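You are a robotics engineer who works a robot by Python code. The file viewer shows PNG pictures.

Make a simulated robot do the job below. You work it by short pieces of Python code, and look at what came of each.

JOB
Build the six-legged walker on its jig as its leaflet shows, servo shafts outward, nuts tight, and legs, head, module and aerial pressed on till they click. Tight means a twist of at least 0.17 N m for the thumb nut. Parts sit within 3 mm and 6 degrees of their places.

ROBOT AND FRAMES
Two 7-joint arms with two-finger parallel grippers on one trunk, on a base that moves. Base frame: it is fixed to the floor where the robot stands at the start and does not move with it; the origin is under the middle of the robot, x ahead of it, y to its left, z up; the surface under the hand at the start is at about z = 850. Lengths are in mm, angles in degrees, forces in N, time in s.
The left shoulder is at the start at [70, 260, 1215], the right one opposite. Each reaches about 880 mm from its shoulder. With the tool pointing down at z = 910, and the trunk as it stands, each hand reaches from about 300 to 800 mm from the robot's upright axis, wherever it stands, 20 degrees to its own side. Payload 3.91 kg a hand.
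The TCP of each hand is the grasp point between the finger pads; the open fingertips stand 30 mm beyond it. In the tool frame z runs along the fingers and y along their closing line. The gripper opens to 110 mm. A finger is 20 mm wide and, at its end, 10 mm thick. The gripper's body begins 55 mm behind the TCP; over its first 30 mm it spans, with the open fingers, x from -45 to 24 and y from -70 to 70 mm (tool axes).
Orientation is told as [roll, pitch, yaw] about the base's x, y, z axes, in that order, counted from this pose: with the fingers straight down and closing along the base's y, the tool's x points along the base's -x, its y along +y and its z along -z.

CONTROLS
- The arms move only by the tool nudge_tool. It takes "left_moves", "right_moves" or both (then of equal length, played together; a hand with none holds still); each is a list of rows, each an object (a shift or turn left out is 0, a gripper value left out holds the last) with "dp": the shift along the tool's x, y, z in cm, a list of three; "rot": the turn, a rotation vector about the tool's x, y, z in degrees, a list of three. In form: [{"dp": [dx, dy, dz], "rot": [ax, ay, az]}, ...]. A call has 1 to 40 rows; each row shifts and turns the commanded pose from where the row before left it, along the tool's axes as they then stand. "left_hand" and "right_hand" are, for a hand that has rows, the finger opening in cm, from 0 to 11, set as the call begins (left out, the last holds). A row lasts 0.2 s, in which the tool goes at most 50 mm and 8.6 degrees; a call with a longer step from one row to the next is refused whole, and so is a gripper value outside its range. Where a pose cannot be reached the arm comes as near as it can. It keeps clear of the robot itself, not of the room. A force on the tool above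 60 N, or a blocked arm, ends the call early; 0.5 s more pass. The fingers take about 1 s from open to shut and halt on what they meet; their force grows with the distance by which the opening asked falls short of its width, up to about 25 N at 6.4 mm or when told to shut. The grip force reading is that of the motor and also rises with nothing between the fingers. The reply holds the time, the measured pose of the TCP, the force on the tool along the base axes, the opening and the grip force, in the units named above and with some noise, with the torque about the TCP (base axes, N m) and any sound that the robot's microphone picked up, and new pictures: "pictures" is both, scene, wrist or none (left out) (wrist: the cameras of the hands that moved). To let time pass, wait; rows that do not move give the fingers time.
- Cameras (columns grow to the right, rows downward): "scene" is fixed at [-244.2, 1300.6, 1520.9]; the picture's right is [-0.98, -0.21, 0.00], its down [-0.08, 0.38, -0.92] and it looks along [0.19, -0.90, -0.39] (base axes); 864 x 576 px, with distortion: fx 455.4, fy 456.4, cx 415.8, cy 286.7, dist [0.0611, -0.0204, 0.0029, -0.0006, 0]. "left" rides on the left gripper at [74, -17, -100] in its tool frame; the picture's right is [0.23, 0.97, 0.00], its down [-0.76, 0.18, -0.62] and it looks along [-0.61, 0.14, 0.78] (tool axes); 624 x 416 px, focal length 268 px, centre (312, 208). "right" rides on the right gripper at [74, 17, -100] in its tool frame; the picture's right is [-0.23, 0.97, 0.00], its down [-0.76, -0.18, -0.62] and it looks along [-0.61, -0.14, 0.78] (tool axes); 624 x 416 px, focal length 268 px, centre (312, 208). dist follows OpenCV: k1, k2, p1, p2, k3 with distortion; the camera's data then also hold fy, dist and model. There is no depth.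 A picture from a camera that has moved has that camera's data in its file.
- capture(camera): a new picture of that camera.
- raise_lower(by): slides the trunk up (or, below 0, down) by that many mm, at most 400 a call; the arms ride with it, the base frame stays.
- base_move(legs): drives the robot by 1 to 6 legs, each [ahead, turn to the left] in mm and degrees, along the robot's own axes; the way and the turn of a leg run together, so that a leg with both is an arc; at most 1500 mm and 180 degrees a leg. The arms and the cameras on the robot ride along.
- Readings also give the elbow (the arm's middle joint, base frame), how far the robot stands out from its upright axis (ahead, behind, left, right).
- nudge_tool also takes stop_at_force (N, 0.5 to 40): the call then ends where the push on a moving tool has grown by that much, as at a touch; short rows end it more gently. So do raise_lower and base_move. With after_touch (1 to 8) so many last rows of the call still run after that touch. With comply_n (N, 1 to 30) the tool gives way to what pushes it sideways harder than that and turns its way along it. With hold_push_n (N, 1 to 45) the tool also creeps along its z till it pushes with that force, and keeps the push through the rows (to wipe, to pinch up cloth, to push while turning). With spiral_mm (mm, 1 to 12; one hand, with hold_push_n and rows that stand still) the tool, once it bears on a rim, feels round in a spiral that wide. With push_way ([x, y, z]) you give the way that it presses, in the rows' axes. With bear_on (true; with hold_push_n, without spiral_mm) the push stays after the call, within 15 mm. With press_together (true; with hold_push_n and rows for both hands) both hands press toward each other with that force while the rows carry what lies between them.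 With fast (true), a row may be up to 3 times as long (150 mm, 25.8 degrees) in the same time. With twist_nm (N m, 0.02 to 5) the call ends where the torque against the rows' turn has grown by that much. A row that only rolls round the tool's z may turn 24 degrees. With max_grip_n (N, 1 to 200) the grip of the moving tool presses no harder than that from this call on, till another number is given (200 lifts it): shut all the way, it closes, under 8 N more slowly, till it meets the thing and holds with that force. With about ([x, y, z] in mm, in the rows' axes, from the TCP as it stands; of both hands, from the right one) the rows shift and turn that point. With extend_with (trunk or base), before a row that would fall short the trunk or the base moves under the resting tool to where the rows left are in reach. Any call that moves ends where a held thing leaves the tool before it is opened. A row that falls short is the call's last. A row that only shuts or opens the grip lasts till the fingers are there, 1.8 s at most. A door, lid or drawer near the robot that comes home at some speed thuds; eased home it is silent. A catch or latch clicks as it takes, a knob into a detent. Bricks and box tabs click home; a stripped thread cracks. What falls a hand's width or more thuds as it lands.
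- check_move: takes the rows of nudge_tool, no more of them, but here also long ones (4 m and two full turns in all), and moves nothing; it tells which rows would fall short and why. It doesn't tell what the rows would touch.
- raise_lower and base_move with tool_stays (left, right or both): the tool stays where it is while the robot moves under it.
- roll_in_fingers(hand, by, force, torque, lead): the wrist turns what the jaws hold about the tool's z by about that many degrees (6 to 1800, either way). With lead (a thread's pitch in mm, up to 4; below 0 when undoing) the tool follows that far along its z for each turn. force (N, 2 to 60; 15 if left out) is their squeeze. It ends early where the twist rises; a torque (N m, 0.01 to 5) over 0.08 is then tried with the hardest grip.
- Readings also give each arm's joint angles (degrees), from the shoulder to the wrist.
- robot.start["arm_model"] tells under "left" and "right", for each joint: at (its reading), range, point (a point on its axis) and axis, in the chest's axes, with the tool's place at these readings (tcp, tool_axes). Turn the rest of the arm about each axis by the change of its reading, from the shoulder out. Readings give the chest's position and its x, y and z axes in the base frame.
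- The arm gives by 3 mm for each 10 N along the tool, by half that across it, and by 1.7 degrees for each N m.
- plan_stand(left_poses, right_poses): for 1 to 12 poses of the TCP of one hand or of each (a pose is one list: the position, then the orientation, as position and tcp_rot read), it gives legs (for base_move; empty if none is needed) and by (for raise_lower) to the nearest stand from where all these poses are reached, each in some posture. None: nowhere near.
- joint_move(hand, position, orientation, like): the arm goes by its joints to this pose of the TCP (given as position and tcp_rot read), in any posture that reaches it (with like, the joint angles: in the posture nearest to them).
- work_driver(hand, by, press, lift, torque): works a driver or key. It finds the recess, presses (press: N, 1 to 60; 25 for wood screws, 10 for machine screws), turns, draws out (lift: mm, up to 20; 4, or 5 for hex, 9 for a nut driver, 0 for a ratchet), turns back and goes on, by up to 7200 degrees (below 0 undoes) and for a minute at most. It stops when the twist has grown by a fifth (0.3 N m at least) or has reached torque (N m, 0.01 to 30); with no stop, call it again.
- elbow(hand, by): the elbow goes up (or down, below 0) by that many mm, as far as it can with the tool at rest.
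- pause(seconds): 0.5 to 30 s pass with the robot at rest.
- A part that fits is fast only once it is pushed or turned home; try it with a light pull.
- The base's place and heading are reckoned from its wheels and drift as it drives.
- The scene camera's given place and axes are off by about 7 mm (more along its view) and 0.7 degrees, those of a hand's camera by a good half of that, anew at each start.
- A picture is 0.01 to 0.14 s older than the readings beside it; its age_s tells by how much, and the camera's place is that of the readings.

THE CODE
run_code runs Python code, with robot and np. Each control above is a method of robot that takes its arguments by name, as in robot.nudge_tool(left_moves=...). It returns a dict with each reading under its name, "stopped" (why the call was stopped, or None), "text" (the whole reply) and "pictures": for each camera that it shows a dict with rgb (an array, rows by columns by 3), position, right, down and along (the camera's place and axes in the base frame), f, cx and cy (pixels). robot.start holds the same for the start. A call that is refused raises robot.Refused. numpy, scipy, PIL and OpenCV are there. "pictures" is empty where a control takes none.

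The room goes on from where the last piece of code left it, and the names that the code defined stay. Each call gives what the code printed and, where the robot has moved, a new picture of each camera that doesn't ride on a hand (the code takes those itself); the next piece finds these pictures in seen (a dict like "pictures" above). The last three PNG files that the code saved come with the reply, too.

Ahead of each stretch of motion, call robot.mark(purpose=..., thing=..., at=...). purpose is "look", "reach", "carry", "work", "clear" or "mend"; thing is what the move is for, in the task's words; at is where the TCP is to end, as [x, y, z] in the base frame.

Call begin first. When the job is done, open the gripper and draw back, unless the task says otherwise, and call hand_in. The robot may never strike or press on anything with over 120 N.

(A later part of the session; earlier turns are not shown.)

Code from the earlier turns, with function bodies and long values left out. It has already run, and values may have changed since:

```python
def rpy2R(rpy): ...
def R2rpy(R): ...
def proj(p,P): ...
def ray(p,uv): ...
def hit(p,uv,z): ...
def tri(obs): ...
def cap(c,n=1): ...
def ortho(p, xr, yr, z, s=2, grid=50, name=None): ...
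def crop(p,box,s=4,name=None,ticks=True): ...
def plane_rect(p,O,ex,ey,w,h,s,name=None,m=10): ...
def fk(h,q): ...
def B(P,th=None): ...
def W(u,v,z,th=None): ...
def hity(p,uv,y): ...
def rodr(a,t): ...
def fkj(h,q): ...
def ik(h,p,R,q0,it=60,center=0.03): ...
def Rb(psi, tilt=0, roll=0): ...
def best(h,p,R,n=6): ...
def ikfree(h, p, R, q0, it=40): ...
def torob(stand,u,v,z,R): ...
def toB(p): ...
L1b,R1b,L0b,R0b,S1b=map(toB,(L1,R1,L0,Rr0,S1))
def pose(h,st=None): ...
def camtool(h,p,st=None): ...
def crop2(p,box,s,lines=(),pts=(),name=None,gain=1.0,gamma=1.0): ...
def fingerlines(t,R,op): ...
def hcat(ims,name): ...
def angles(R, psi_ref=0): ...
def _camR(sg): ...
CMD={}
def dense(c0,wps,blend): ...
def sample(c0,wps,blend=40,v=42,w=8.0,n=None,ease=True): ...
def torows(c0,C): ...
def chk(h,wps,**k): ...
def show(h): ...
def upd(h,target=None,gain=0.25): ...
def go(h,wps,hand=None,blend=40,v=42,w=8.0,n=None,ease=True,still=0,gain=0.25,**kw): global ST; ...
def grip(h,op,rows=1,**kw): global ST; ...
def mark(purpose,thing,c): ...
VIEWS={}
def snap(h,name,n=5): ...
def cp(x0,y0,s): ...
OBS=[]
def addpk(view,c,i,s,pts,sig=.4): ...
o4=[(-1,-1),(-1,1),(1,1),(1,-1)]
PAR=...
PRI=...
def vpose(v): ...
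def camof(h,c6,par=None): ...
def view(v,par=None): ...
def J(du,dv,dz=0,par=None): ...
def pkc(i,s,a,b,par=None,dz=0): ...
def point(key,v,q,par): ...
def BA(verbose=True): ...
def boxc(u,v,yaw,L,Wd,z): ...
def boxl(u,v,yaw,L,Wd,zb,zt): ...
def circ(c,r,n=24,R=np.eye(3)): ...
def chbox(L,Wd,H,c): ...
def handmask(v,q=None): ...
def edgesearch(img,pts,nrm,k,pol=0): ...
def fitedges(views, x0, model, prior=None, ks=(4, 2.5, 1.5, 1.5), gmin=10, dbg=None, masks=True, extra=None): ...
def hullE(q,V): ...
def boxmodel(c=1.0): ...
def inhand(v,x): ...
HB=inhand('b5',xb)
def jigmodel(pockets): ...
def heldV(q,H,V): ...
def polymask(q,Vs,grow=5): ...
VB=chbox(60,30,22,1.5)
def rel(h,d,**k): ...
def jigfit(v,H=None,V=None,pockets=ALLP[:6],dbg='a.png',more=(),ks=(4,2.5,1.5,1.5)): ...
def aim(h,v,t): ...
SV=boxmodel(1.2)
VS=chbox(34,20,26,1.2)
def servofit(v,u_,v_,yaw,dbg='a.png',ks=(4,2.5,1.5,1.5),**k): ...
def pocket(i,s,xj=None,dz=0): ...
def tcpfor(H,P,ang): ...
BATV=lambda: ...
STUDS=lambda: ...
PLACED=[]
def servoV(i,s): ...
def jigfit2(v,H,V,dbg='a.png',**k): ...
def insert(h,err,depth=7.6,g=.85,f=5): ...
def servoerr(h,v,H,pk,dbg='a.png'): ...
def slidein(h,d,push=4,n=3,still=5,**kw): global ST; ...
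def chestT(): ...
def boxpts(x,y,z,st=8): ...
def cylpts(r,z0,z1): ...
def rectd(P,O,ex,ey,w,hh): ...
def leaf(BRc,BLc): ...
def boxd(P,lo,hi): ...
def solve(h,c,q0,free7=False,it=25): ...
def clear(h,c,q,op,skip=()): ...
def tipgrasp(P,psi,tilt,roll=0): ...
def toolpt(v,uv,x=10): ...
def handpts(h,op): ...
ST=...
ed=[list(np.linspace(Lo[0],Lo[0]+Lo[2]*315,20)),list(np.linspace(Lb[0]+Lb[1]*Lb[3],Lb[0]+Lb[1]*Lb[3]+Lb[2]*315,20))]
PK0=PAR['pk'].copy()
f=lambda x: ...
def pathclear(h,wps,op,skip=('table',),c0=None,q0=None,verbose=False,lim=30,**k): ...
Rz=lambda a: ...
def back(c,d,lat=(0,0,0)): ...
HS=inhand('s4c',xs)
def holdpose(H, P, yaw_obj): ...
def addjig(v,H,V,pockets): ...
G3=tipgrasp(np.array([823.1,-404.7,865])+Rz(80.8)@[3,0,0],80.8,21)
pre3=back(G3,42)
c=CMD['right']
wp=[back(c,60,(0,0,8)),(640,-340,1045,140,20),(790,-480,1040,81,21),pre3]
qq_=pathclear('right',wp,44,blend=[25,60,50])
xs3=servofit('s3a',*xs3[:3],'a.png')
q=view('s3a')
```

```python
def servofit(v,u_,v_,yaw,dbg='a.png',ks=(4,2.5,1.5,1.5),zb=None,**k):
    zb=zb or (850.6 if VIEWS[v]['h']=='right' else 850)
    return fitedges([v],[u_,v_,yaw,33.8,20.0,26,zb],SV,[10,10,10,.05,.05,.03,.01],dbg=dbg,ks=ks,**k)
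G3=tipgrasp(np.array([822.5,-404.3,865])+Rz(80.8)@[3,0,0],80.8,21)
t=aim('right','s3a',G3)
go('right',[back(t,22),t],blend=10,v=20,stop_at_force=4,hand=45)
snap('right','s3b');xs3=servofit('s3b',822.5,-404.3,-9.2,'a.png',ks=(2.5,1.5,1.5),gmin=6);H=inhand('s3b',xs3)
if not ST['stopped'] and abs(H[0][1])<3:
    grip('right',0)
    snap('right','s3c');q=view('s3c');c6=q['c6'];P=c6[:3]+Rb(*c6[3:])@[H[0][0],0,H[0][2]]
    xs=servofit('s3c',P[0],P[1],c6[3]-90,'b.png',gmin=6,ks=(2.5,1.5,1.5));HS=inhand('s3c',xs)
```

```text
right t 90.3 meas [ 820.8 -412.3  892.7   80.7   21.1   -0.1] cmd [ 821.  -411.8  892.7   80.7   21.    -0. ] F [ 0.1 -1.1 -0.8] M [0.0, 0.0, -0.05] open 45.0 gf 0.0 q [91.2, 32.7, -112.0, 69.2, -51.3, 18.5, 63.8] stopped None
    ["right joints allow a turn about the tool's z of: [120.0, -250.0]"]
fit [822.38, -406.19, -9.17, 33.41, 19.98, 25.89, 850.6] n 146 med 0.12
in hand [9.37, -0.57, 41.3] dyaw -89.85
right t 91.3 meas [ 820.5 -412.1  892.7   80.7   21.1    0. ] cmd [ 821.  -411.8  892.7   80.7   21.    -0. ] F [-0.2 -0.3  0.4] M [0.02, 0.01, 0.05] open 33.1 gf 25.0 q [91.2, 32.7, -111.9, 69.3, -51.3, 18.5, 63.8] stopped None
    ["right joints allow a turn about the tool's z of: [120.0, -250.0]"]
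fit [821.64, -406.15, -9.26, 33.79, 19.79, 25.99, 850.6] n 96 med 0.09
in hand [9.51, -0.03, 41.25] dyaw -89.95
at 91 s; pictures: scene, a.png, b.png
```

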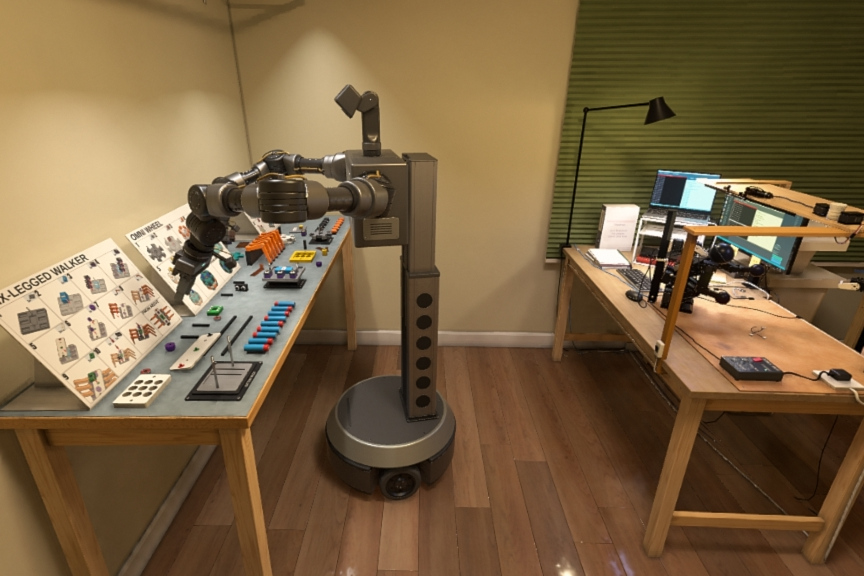

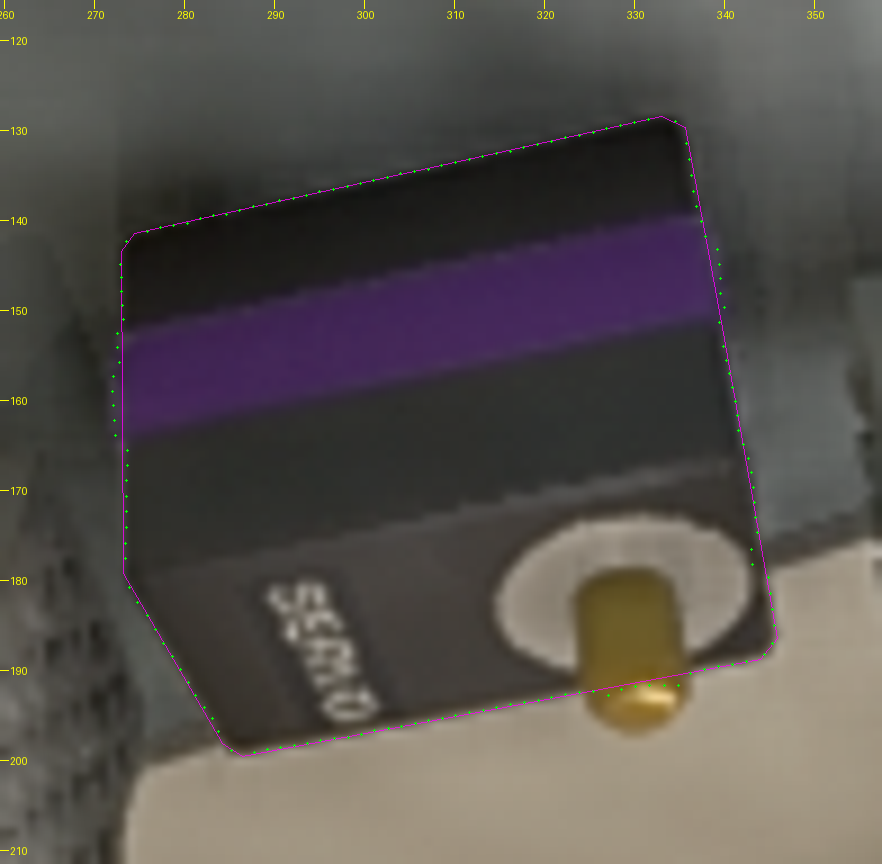

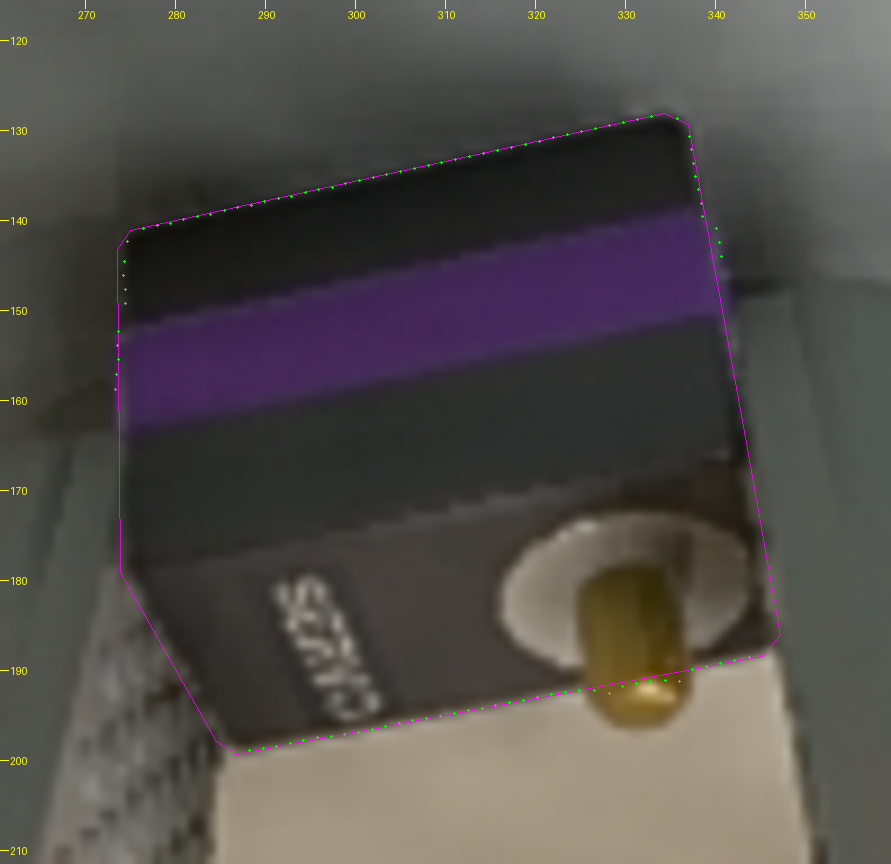

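```python
PAR['jig']=np.array([502.7,-222.5,897.3,0.35])
T=holdpose(HS,pocket(-1,-1,dz=4),90.35);print(T)
a=T.copy();a[2]+=45
c=CMD['right']
wp=[c+[0,-2,14,0,0,0],back(c,140,(-10,-15,20)),(640,-390,1055,125,21),(500,-300,1010,178,21),a,T]
bl=[8,40,60,40,25]
pathclear('right',wp,34,blend=bl)
r=chk('right',wp,blend=bl)
if 'short' not in r['text']:
    mark('carry','servo',T-[0,0,11,0,0,0])
    go('right',wp,blend=bl,still=2)
    e=servoerr('right','s3d',HS,(-1,-1),'a.png');q=view('s3d')
    crop2(q,(150,20,500,270),4.3,[[heldV(q,HS,np.array(L))[k] for k in range(len(L))] for L in boxl(0,0,0,34,20,0,26)],name='b.png',gamma=.6)
```

```text
[ 463.9 -262.8  943.2  180.3   21.1    0. ]
n 43 err 0.0 margin 17 qend [  99.   10. -108.  119.  -61.   18.   31.] {'omni': (17.3, 'box', 0)}
20 every row is in reach
right t 95.9 meas [ 460.8 -263.8  943.9  180.3   21.1   -0. ] cmd [ 463.1 -263.   943.4  180.3   21.1    0. ] F [-0.5 -0.4 -0.6] M [-0.01, -0.01, 0.01] open 33.1 gf 24.7 q [100.7, 9.4, -109.8, 119.7, -58.2, 18.3, 32.3] stopped None
    ["right joints allow a turn about the tool's z of: [140.0, -210.0]"]
fit [502.11, -222.2, 897.61, 0.47] n 225 med 0.1
err [-2.11, -1.22, 3.96] yaw -0.17
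at 96 s; pictures: scene, a.png, b.png
```

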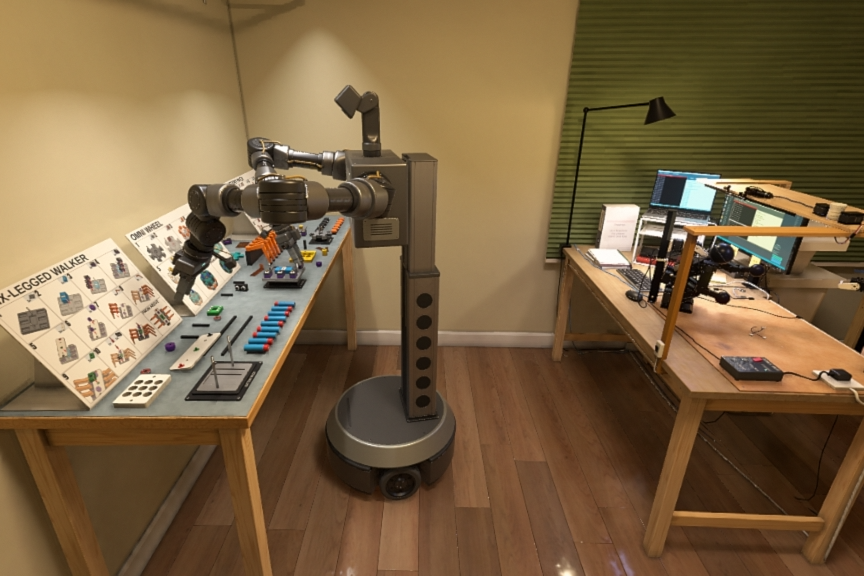

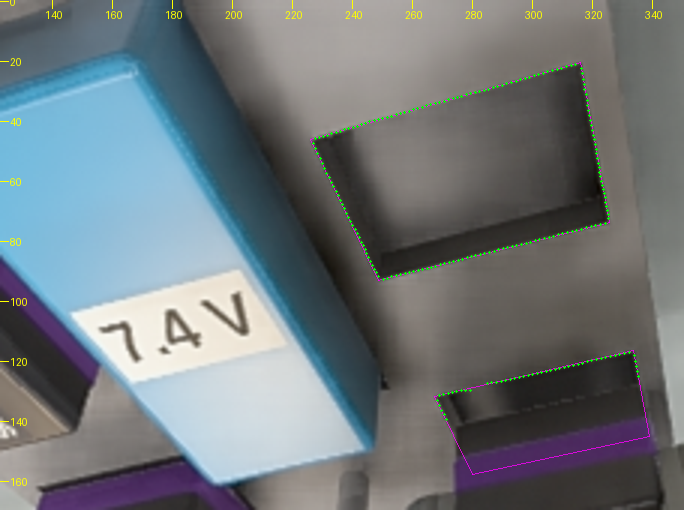

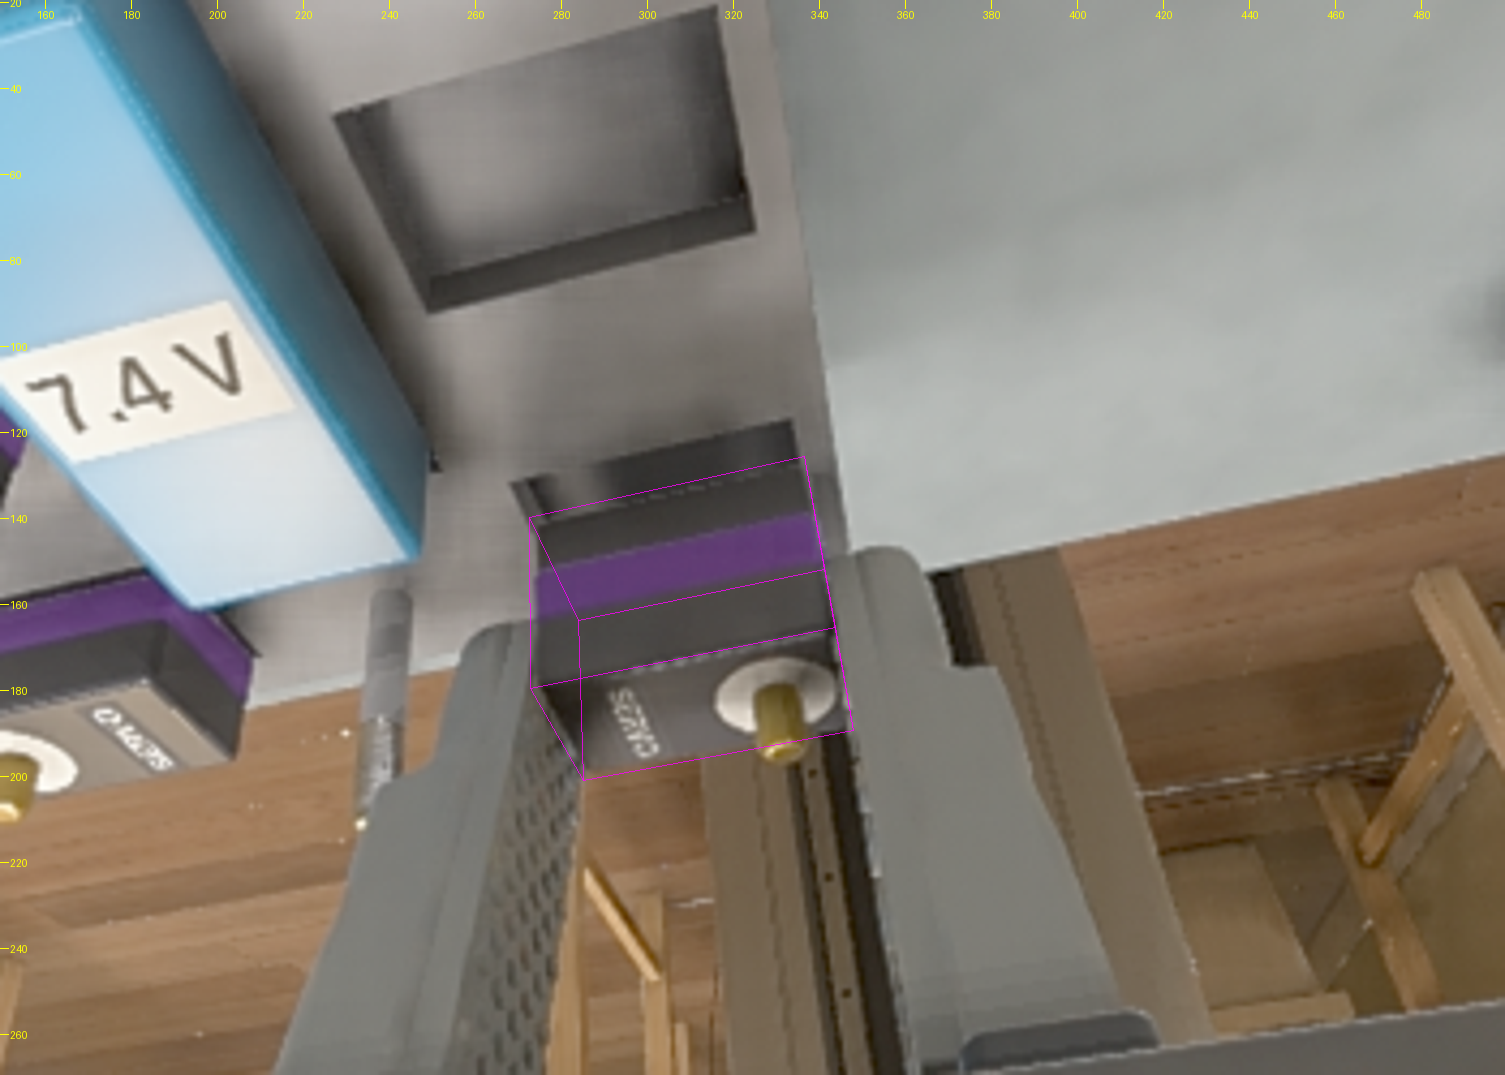

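```python
insert('right',e,g=.6)
e=servoerr('right','s3e',HS,(-1,-1),'a.png');q=view('s3e')
crop2(q,(230,100,380,230),8,name='b.png',gamma=.6)
```

```text
right t 97.9 meas [ 464.7 -263.   932.7  180.2   21.    -0. ] cmd [ 464.7 -263.   932.7  180.2   21.    -0. ] F [ 0.2 -0.7  1. ] M [-0.05, 0.03, 0.01] open 33.1 gf 24.9 q [99.5, 9.1, -110.6, 118.3, -58.2, 17.6, 31.0] stopped stopped in row 8 (right hand): the force on the tool changed by as much as was asked; the commanded pose now lies on the row's line, as far along as the tool got
    ["right joints allow a turn about the tool's z of: [140.0, -200.0]", "stopped in row 8 (right hand): the force on the tool changed by as much as was asked; the commanded pose now lies on the row's line, as far along as the tool got"]
fit [502.1, -222.48, 897.04, 0.45] n 176 med 0.06
err [1.17, -0.08, -5.97] yaw -0.21
at 98 s; pictures: scene, a.png, b.png
```

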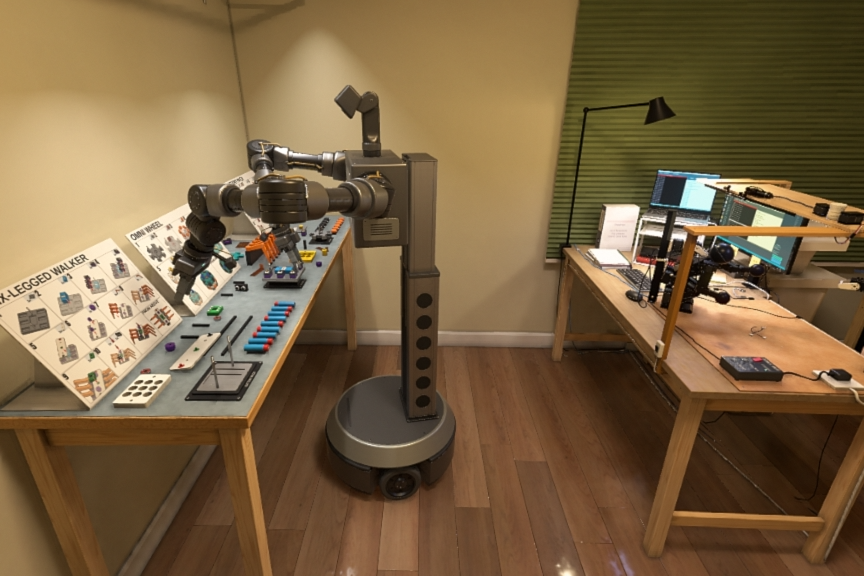

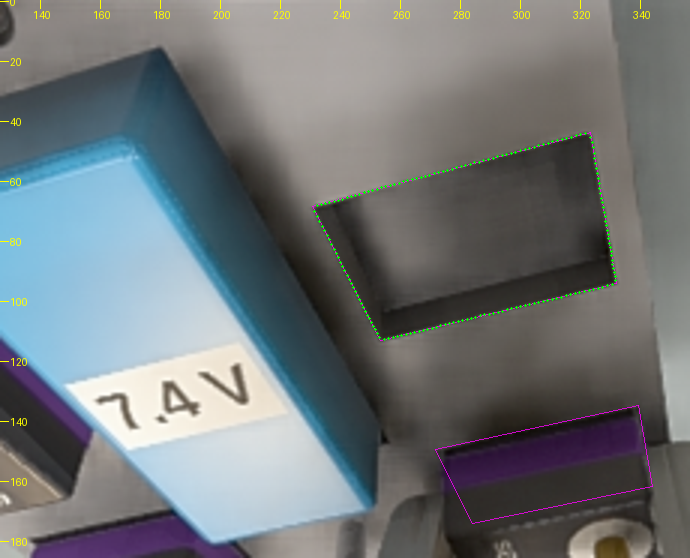

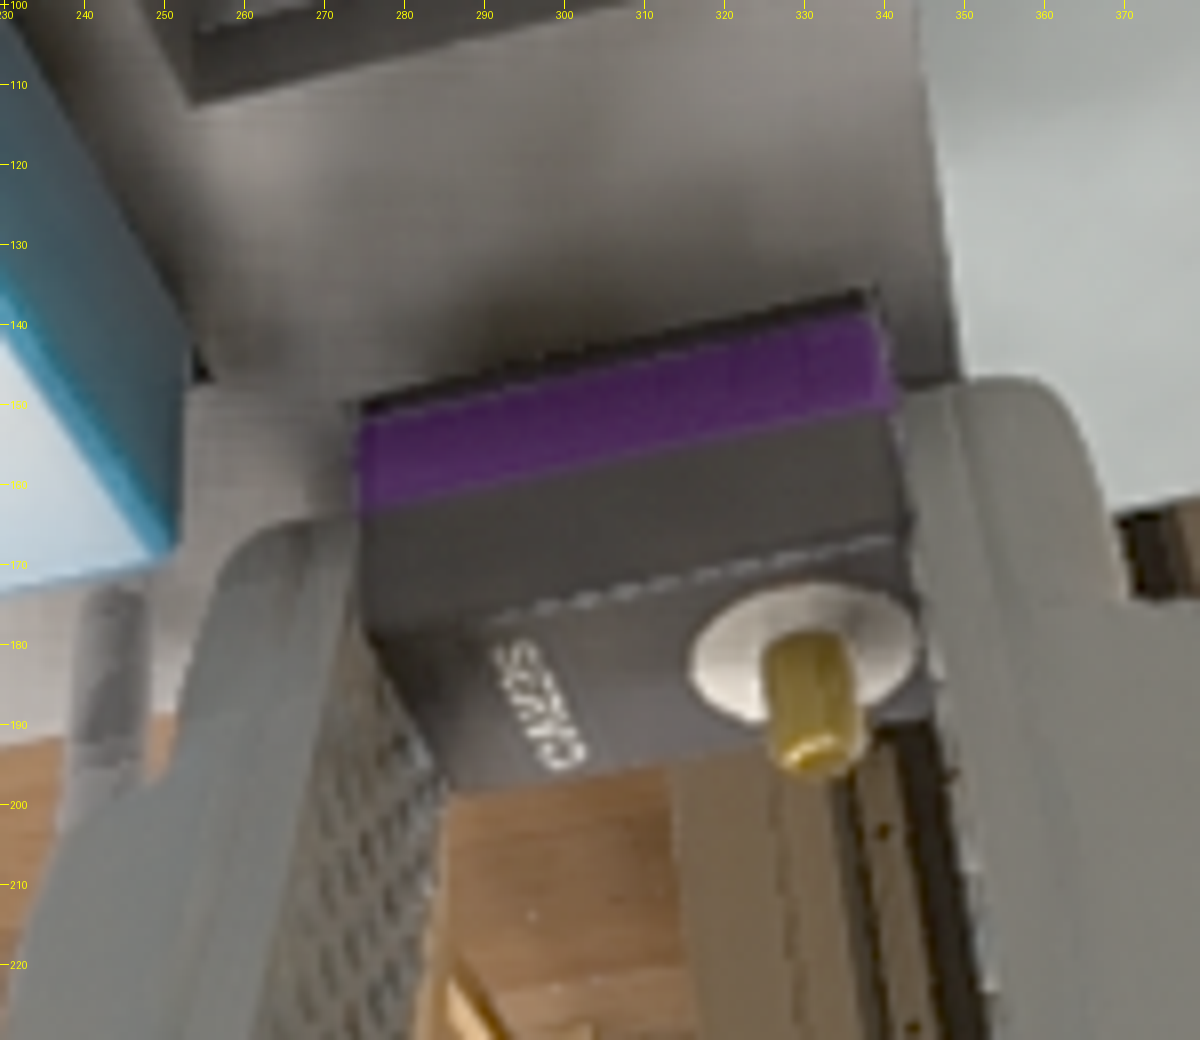

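```python
PLACED.append((-1,-1))
G5=tipgrasp(np.array([895.3,-675.3,865])+Rz(-49)@[-2,0,0],-49,29);pre5=back(G5,42)
c=CMD['right']
wp=[c+[8,0,65,0,0,0],(620,-420,1060,90,22),(790,-580,1030,-30,27),pre5];bl=[25,60,45]
qq_=pathclear('right',wp,44,blend=bl);pathclear('right',[G5],44,c0=pre5,q0=qq_)
print(pathclear('right',wp,44,blend=bl,verbose=False))
r=chk('right',wp+[G5],blend=bl+[5])
```

```text
n 50 err 18.6 margin 0 qend [ 82.  41. -83.  59. -82. -34. 167.] {'wall': (23.5, 'fing', 49)}
n 4 err 0.0 margin 3 qend [ 69.  38. -56.  50. -78. -52. 147.] {'wall': (10.1, 'fing', 3)}
n 50 err 18.6 margin 0 qend [ 82.  41. -83.  59. -82. -34. 167.] {'wall': (23.5, 'fing', 49)}
[ 82.2  40.7 -83.4  59.4 -82.1 -34.3 167.2]
34 right hand would fall short: row 27, 28, 29 (row 27: joint 5, 7 at its end (1 is at the shoulder); short by 3.0 mm and 2.0 degrees; another posture of the arm reaches the last pose; with extend_with the robot looks for a place from which the rows are in reach)
at 98 s; pictures: scene
```

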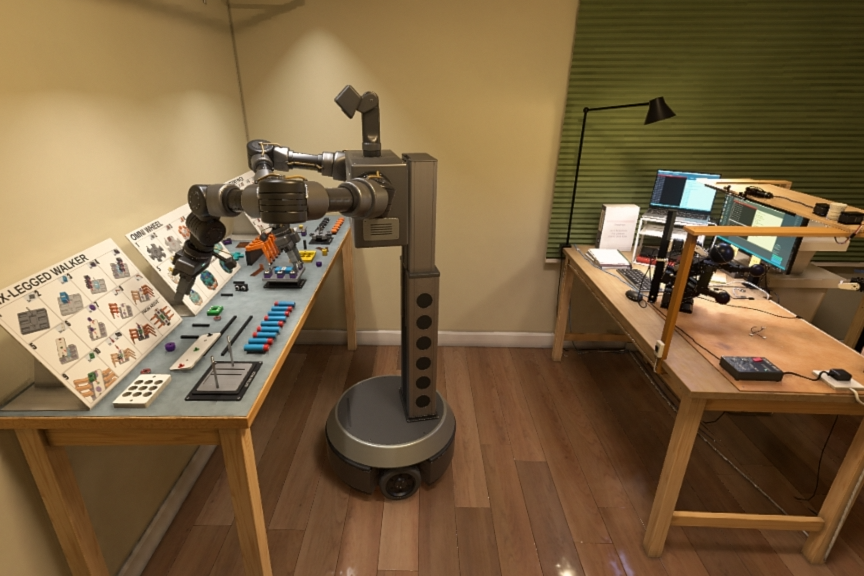

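```python
_ch=list(ST['chest position'])
for dz in(0,40,80,120):
    ST['chest position']=[_ch[0],_ch[1],_ch[2]+dz];print('dz',dz)
    wp=[c+[8,0,65,0,0,0],(620,-420,1060,100,22),(800,-580,1020,0,20),(848,-630,968,-36,26),pre5];bl=[25,60,45,25]
    qq_=pathclear('right',wp,44,blend=bl);pathclear('right',[G5],44,c0=pre5,q0=qq_)
    o=[]
    for nm,cc in[('nutB',(425,-403,885,90,0,0)),('nutBhi',(425,-403,980,90,0,0)),('s6',(608,-853,892,90,0,0)),('leg6',(712,-610,945,180,0,0)),('leg6hi',(712,-610,1060,180,0,0)),('legNL',(457,-174,950,90,0,0)),('aer',tipgrasp((911,-485.5,857),0,25))]:
        qq_,e,m,_=solve('right',np.array(cc,float),[100,40,-110,100,-65,10,50],True,50);o.append((nm,round(e),round(m)))
    print(o)
ST['chest position']=_ch
r=chk('right',wp+[G5],blend=bl+[5])
```

```text
dz 0
n 48 err 0.0 margin 2 qend [ 83.  41. -85.  60. -82. -34. 168.] {'wall': (23.5, 'fing', 47)}
n 4 err 0.0 margin 3 qend [ 69.  38. -57.  50. -78. -51. 148.] {'wall': (10.1, 'fing', 3)}
[('nutB', 17, 0), ('nutBhi', 105, 0), ('s6', 0, 6), ('leg6', 0, 9), ('leg6hi', 0, 4), ('legNL', 0, 12), ('aer', 0, 22)]
dz 40
n 48 err 0.0 margin 5 qend [ 73.  40. -71.  56. -79. -43. 160.] {'wall': (23.5, 'fing', 47)}
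n 4 err 0.0 margin 6 qend [ 56.  35. -32.  50. -66. -67. 127.] {'wall': (10.1, 'fing', 3)}
[('nutB', 0, 0), ('nutBhi', 106, 0), ('s6', 0, 13), ('leg6', 0, 11), ('leg6hi', 0, 6), ('legNL', 0, 12), ('aer', 0, 25)]
dz 80
n 48 err 0.0 margin 7 qend [ 62.  37. -53.  52. -74. -55. 147.] {'wall': (23.5, 'fing', 47)}
n 4 err 0.0 margin 15 qend [ 48.  32. -24.  50. -49. -71. 110.] {'wall': (10.1, 'fing', 3)}
[('nutB', 0, 5), ('nutBhi', 23, 0), ('s6', 0, 19), ('leg6', 0, 13), ('leg6hi', 0, 8), ('legNL', 0, 11), ('aer', 0, 30)]
dz 120
n 48 err 0.0 margin 11 qend [ 52.  34. -36.  51. -61. -65. 129.] {'wall': (23.5, 'fing', 47)}
n 4 err 0.0 margin 30 qend [ 46.  31. -27.  46. -37. -67. 101.] {'wall': (10.1, 'fing', 3)}
[('nutB', 0, 12), ('nutBhi', 7, 0), ('s6', 0, 25), ('leg6', 0, 15), ('leg6hi', 0, 10), ('legNL', 0, 12), ('aer', 0, 35)]
34 every row is in reach
at 98 s; pictures: scene
```

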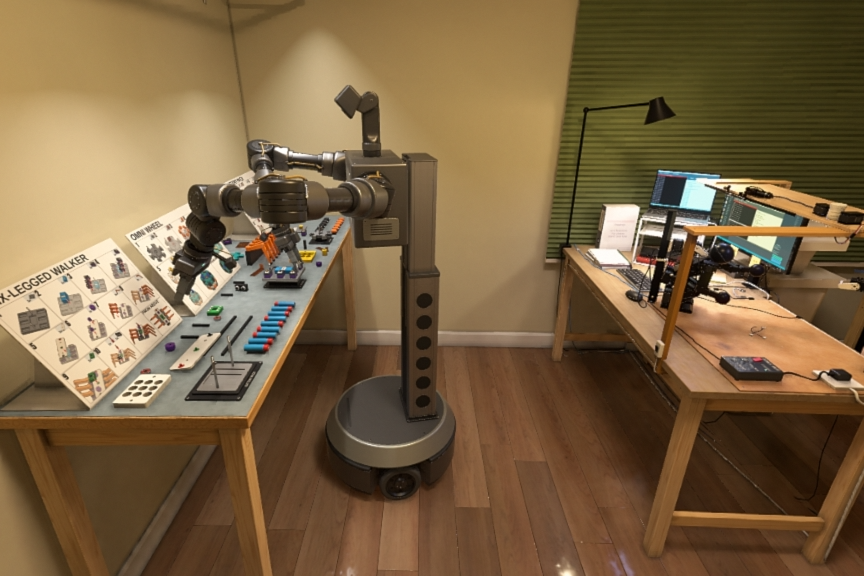

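```python
q=view('leaf');f=lambda X,Y:(623-(X/3-.5)+0,299-(Y/3-.5))
nutA=hit(q,f(774,668),866);print('nutA',nutA,hit(q,f(770,733),850),hit(q,f(732,675),866),hit(q,f(816,668),866))
print('red peg',hit(q,f(260,861),862))
q=view('b6');c_=cp(60,0,2.8);nutB=hit(q,c_(1152,673),866);print('nutB',nutB,hit(R0b,(367.3,45.3),866))
for dz in(0,50,70,90):
    ST['chest position']=[_ch[0],_ch[1],_ch[2]+dz];o=[]
    for h,nm,cc in[('left','nutA',(*nutA[:2],886,180,0,0)),('left','nutAhi',(*nutA[:2],930,180,0,0)),('left','plate',(590,265,884,270,0,0)),('left','head',(422,-223,965,90,0,0)),('right','nutB',(*nutB[:2],886,90,0,0)),('right','nutB+30',(*nutB[:2],916,90,0,0)),('right','nutBm',(450,-350,960,90,0,0)),('right','studN',(452,-223,975,180,0,0)),('left','studN',(452,-223,975,180,0,0))]:
        qq_,e,m,_=solve(h,np.array(cc,float),[100,40,-110,100,-65,10,50],True,50);o.append((nm,round(e),round(m)))
    print(dz,o)
ST['chest position']=_ch
```

```text
nutA [681.  243.2 866. ] [672.2 240.5 850. ] [675.4 253.9 866. ] [684.6 231.4 866. ]
red peg [603.4 336.2 862. ]
nutB [ 418.5 -410.3  866. ] [ 424.4 -403.1  866. ]
0 [('nutA', 0, 12), ('nutAhi', 0, 10), ('plate', 0, 13), ('head', 0, 14), ('nutB', 24, 0), ('nutB+30', 35, 0), ('nutBm', 36, 0), ('studN', 0, 18), ('studN', 0, 16)]
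50 [('nutA', 0, 14), ('nutAhi', 0, 12), ('plate', 0, 15), ('head', 0, 13), ('nutB', 1, 0), ('nutB+30', 15, 0), ('nutBm', 0, 1), ('studN', 0, 17), ('studN', 0, 15)]
70 [('nutA', 0, 16), ('nutAhi', 0, 12), ('plate', 0, 16), ('head', 0, 13), ('nutB', 0, 2), ('nutB+30', 6, 0), ('nutBm', 0, 3), ('studN', 0, 17), ('studN', 0, 15)]
90 [('nutA', 0, 20), ('nutAhi', 0, 13), ('plate', 0, 17), ('head', 0, 13), ('nutB', 0, 5), ('nutB+30', 0, 0), ('nutBm', 0, 5), ('studN', 0, 17), ('studN', 0, 15)]
at 98 s; pictures: none, as the robot has not moved
```

```python
mark('clear','servo',CMD['right']+[0,0,110,0,0,0])
grip('right',40)
ST=robot.raise_lower(by=110)
for h in('left','right'): upd(h,CMD[h]+[0,0,110,0,0,0],.5);show(h)
print(ST['chest position'])
wp=[(620,-420,1060,100,22),(800,-580,1020,0,20),(848,-630,968,-36,26),pre5];bl=[60,45,25]
qq_=pathclear('right',wp,44,blend=bl);pathclear('right',[G5],44,c0=pre5,q0=qq_)
r=chk('right',wp+[G5],blend=bl+[5])
snap('right','r3');crop2(view('r3'),(0,0,624,290),2.5,name='a.png',gamma=.8)
```

```text
right t 98.7 meas [ 464.9 -262.9  932.6  180.2   20.9   -0. ] cmd [ 464.7 -263.   932.7  180.2   21.    -0. ] F [-0.1  0.3 -0.5] M [0.02, 0.03, 0.02] open 40.0 gf 0.0 q [99.5, 9.1, -110.6, 118.3, -58.3, 17.6, 31.0] stopped None
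    ["right joints allow a turn about the tool's z of: [140.0, -200.0]"]
left t 100.5 meas [ 630.6  203.1 1127.8  360.    27.     0.4] cmd [ 630.6  201.8 1128.7  360.    27.     0.3] F [ 0.7 -0.2 -0.1] M [0.03, -0.02, -0.01] open 27.9 gf 0.0 q [107.8, 54.5, -109.6, 103.5, -60.7, -6.9, 125.9] stopped None
right t 100.5 meas [ 465.1 -263.6 1041.6  180.2   20.9   -0. ] cmd [ 464.9 -263.3 1042.2  180.2   21.     0. ] F [ 0.5 -0.3  0.7] M [-0.01, 0.0, 0.03] open 40.0 gf 0.0 q [99.8, 9.1, -110.8, 118.4, -58.0, 17.7, 31.1] stopped None
[176.2, -257.6, 1327.1]
n 43 err 0.0 margin 10 qend [ 55.  35. -40.  52. -66. -63. 135.] {'wall': (23.5, 'fing', 42)}
n 4 err 0.0 margin 25 qend [ 47.  31. -26.  48. -40. -68. 104.] {'wall': (10.1, 'fing', 3)}
32 every row is in reach
at 101 s; pictures: scene, a.png
```

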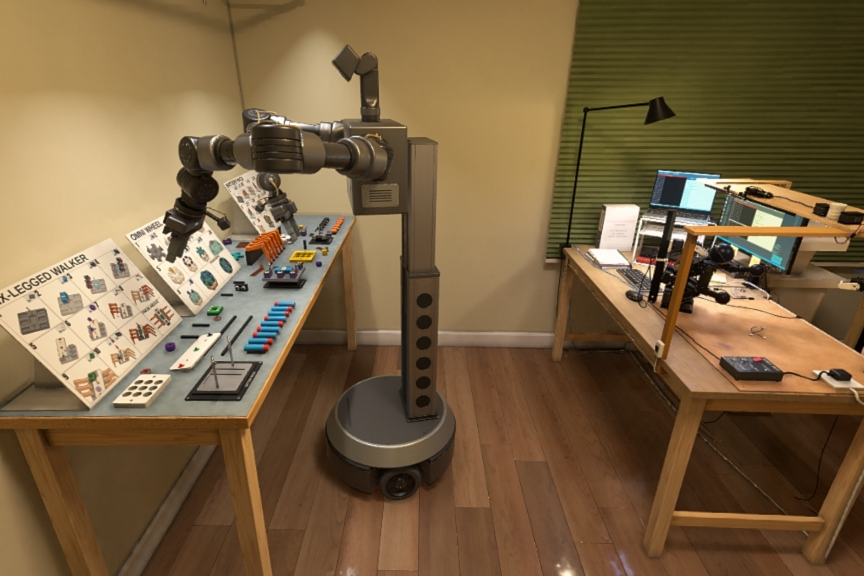

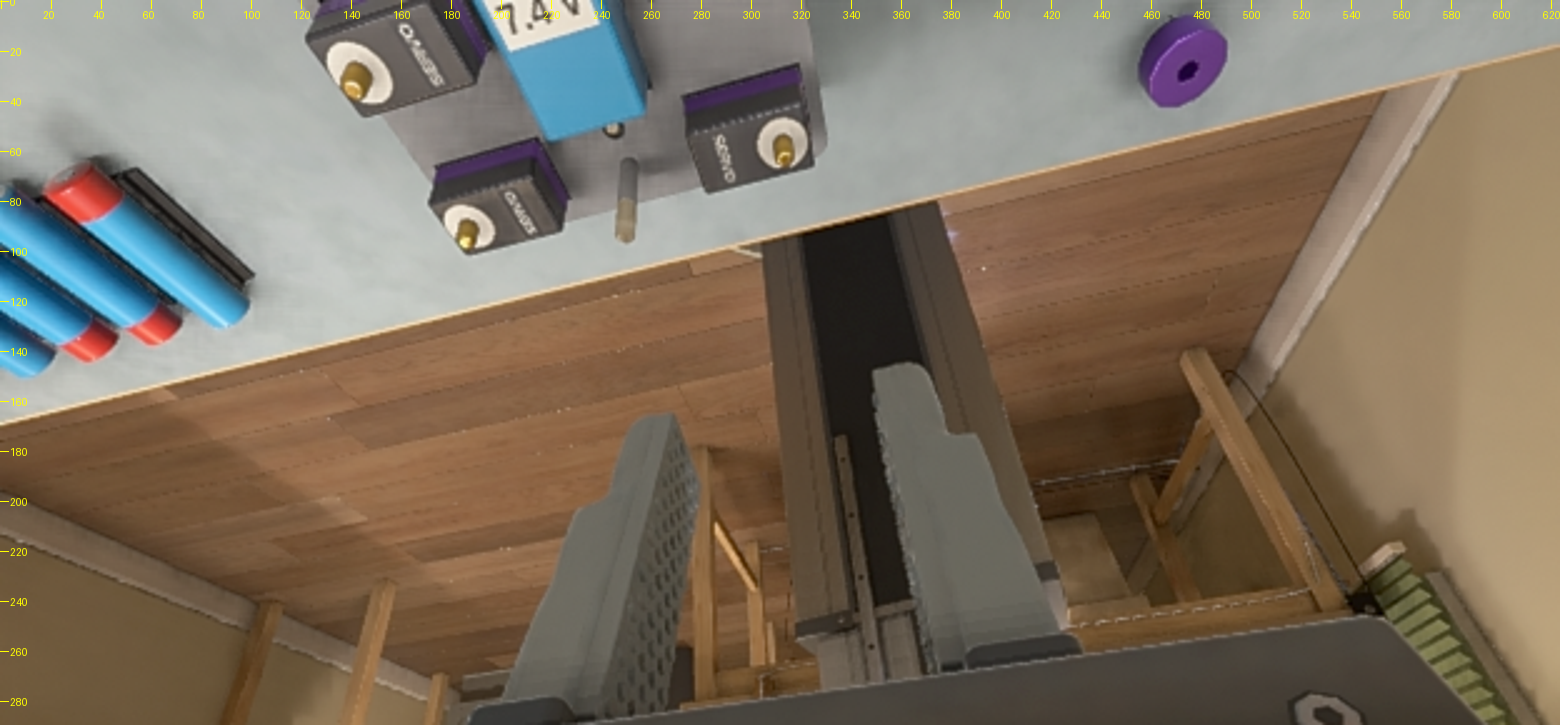

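```python
mark('reach','servo',G5)
go('right',wp,blend=bl,still=1,hand=44)
snap('right','s5a');xs5=servofit('s5a',895.3,-675.3,41,'a.png',zb=850.3);q=view('s5a')
print(clear('right',q['c6'],ST['right_joint angles'],44),ST['chest position'])
crop2(q,(100,20,560,290),3.2,ed+[[(935.5,v_,850) for v_ in np.linspace(-740,-500,20)]],name='b.png',gamma=.7)
```

```text
right t 107.5 meas [ 871.1 -646.9  930.5  -49.1   29.2    0.1] cmd [ 871.1 -647.3  928.6  -49.    29.1    0. ] F [-0.2 -0.3  0.9] M [0.0, 0.01, -0.06] open 44.0 gf 0.2 q [77.1, 36.6, -99.7, 52.9, -63.8, -26.6, 167.4] stopped None
    ["right joints allow a turn about the tool's z of: [280.0, -360.0]"]
fit [894.62, -674.68, 40.43, 33.46, 19.98, 25.99, 850.3] n 112 med 0.08
{'wall': (23.7, 'fing'), 'omni': (142.0, 'cam'), 'batl': (48.8, 'box'), 'walkl': (588.2, 'cam'), 'rack': (67.0, 'cam'), 'aer': (112.2, 'body'), 'table': (48.7, 'fing')} [176.4, -257.1, 1329.1]
at 108 s; pictures: scene, a.png, b.png
```

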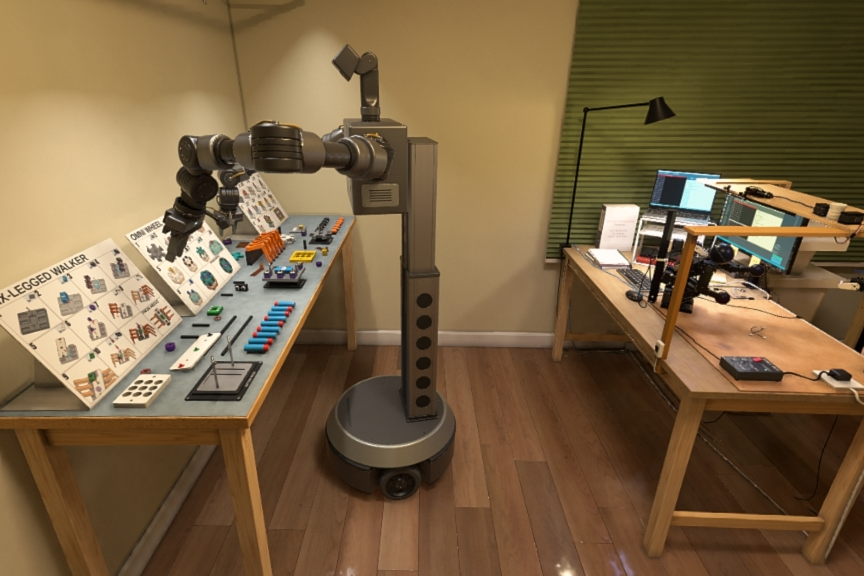

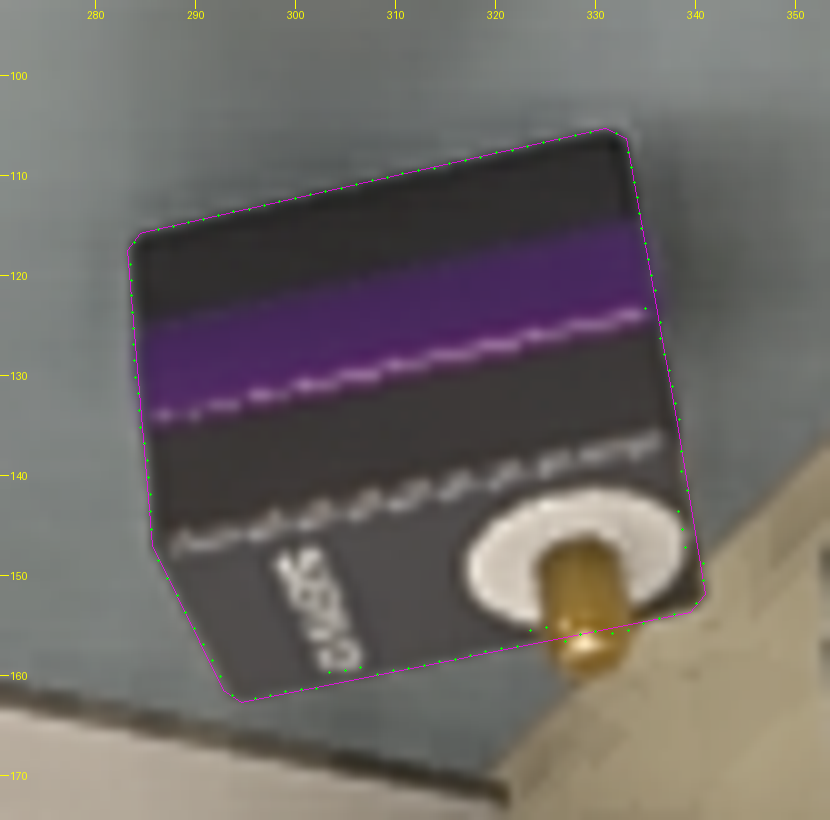

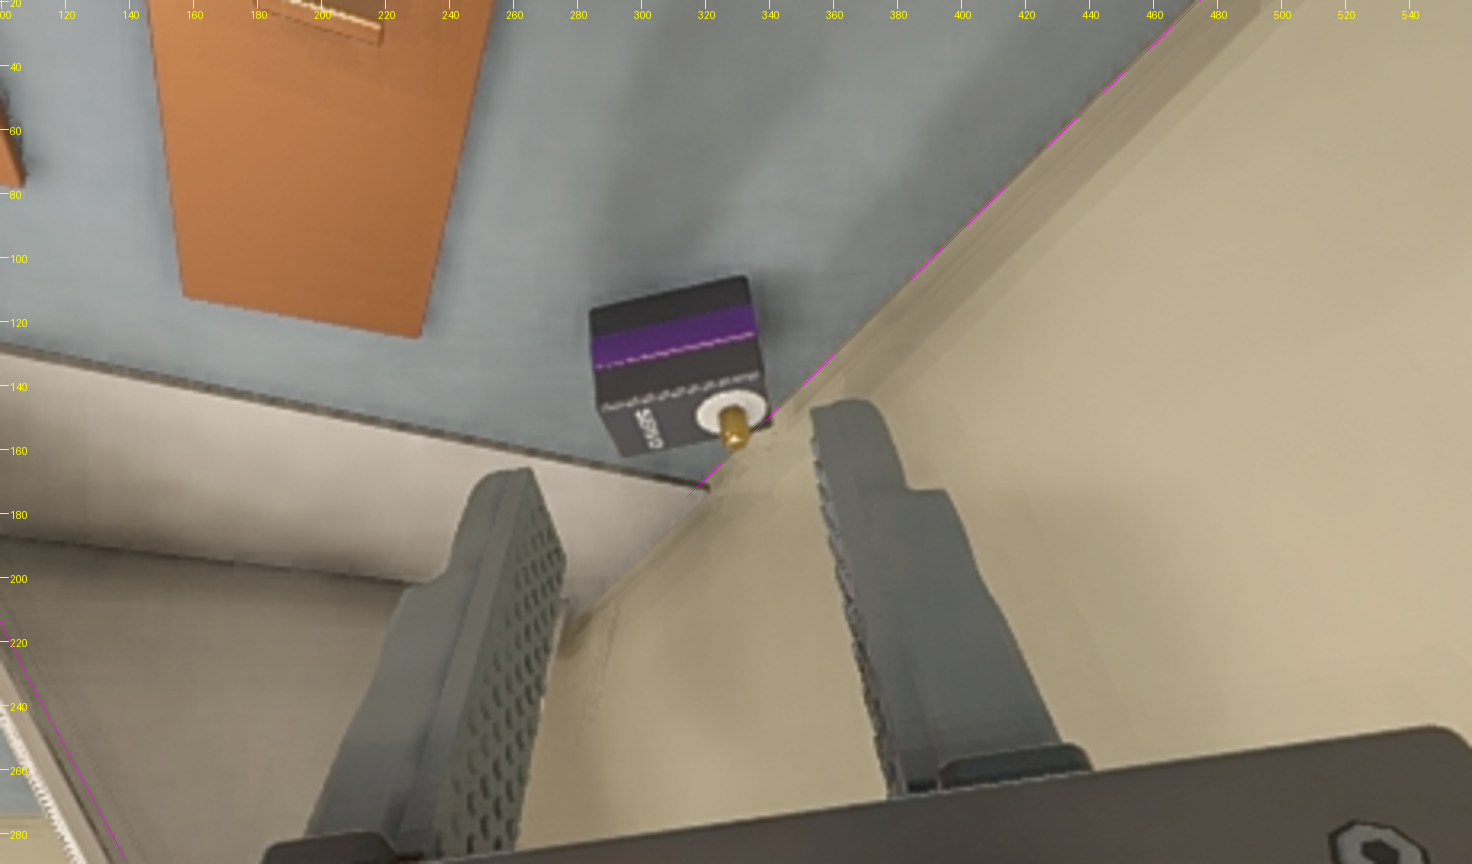

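```python
G5=tipgrasp(np.array([894.6,-674.7,865.5])+Rz(-49.5)@[-1,0,0],-49.5,29)
t=aim('right','s5a',G5)
r=chk('right',[back(t,22),t],blend=10,v=20)
if 'short' not in r['text']:
    go('right',[back(t,22),t],blend=10,v=20,stop_at_force=4)
    snap('right','s5b');xs5=servofit('s5b',894.6,-674.7,40.4,'a.png',ks=(3,1.5,1.5),gmin=6,zb=850.3);H=inhand('s5b',xs5)
    if not ST['stopped'] and abs(H[0][1])<3:
        grip('right',0)
        snap('right','s5c');q=view('s5c');c6=q['c6'];P=c6[:3]+Rb(*c6[3:])@[H[0][0],0,H[0][2]]
        xs=servofit('s5c',P[0],P[1],c6[3]+90,'b.png',gmin=6,ks=(2.5,1.5,1.5),zb=850.3);HS=inhand('s5c',xs)
```

```text
4 every row is in reach
right t 109.7 meas [ 886.9 -661.9  890.6  -49.1   29.2    0.1] cmd [ 885.3 -662.5  890.5  -49.4   29.     0. ] F [ 0.3  0.7 -0.2] M [0.01, -0.0, 0.03] open 44.0 gf 0.1 q [70.1, 32.6, -91.7, 37.9, -56.6, -27.2, 153.5] stopped None
    ["right joints allow a turn about the tool's z of: [280.0, -360.0]"]
fit [894.58, -674.78, 40.27, 33.72, 20.0, 26.0, 850.3] n 134 med 0.15
in hand [6.34, -1.29, 42.71] dyaw 89.45
right t 110.6 meas [ 885.3 -662.8  892.2  -49.2   29.3    0.1] cmd [ 885.3 -662.5  890.5  -49.4   29.     0. ] F [-0.2 -0.5  1.5] M [-0.0, 0.03, 0.0] open 33.1 gf 25.2 q [70.1, 32.7, -91.6, 38.1, -56.8, -27.4, 153.8] stopped None
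    ["right joints allow a turn about the tool's z of: [280.0, -360.0]"]
fit [895.86, -674.58, 40.68, 33.79, 20.02, 26.01, 850.3] n 87 med 0.11
in hand [5.98, 0.02, 44.19] dyaw 89.92
at 111 s; pictures: scene, a.png, b.png
```

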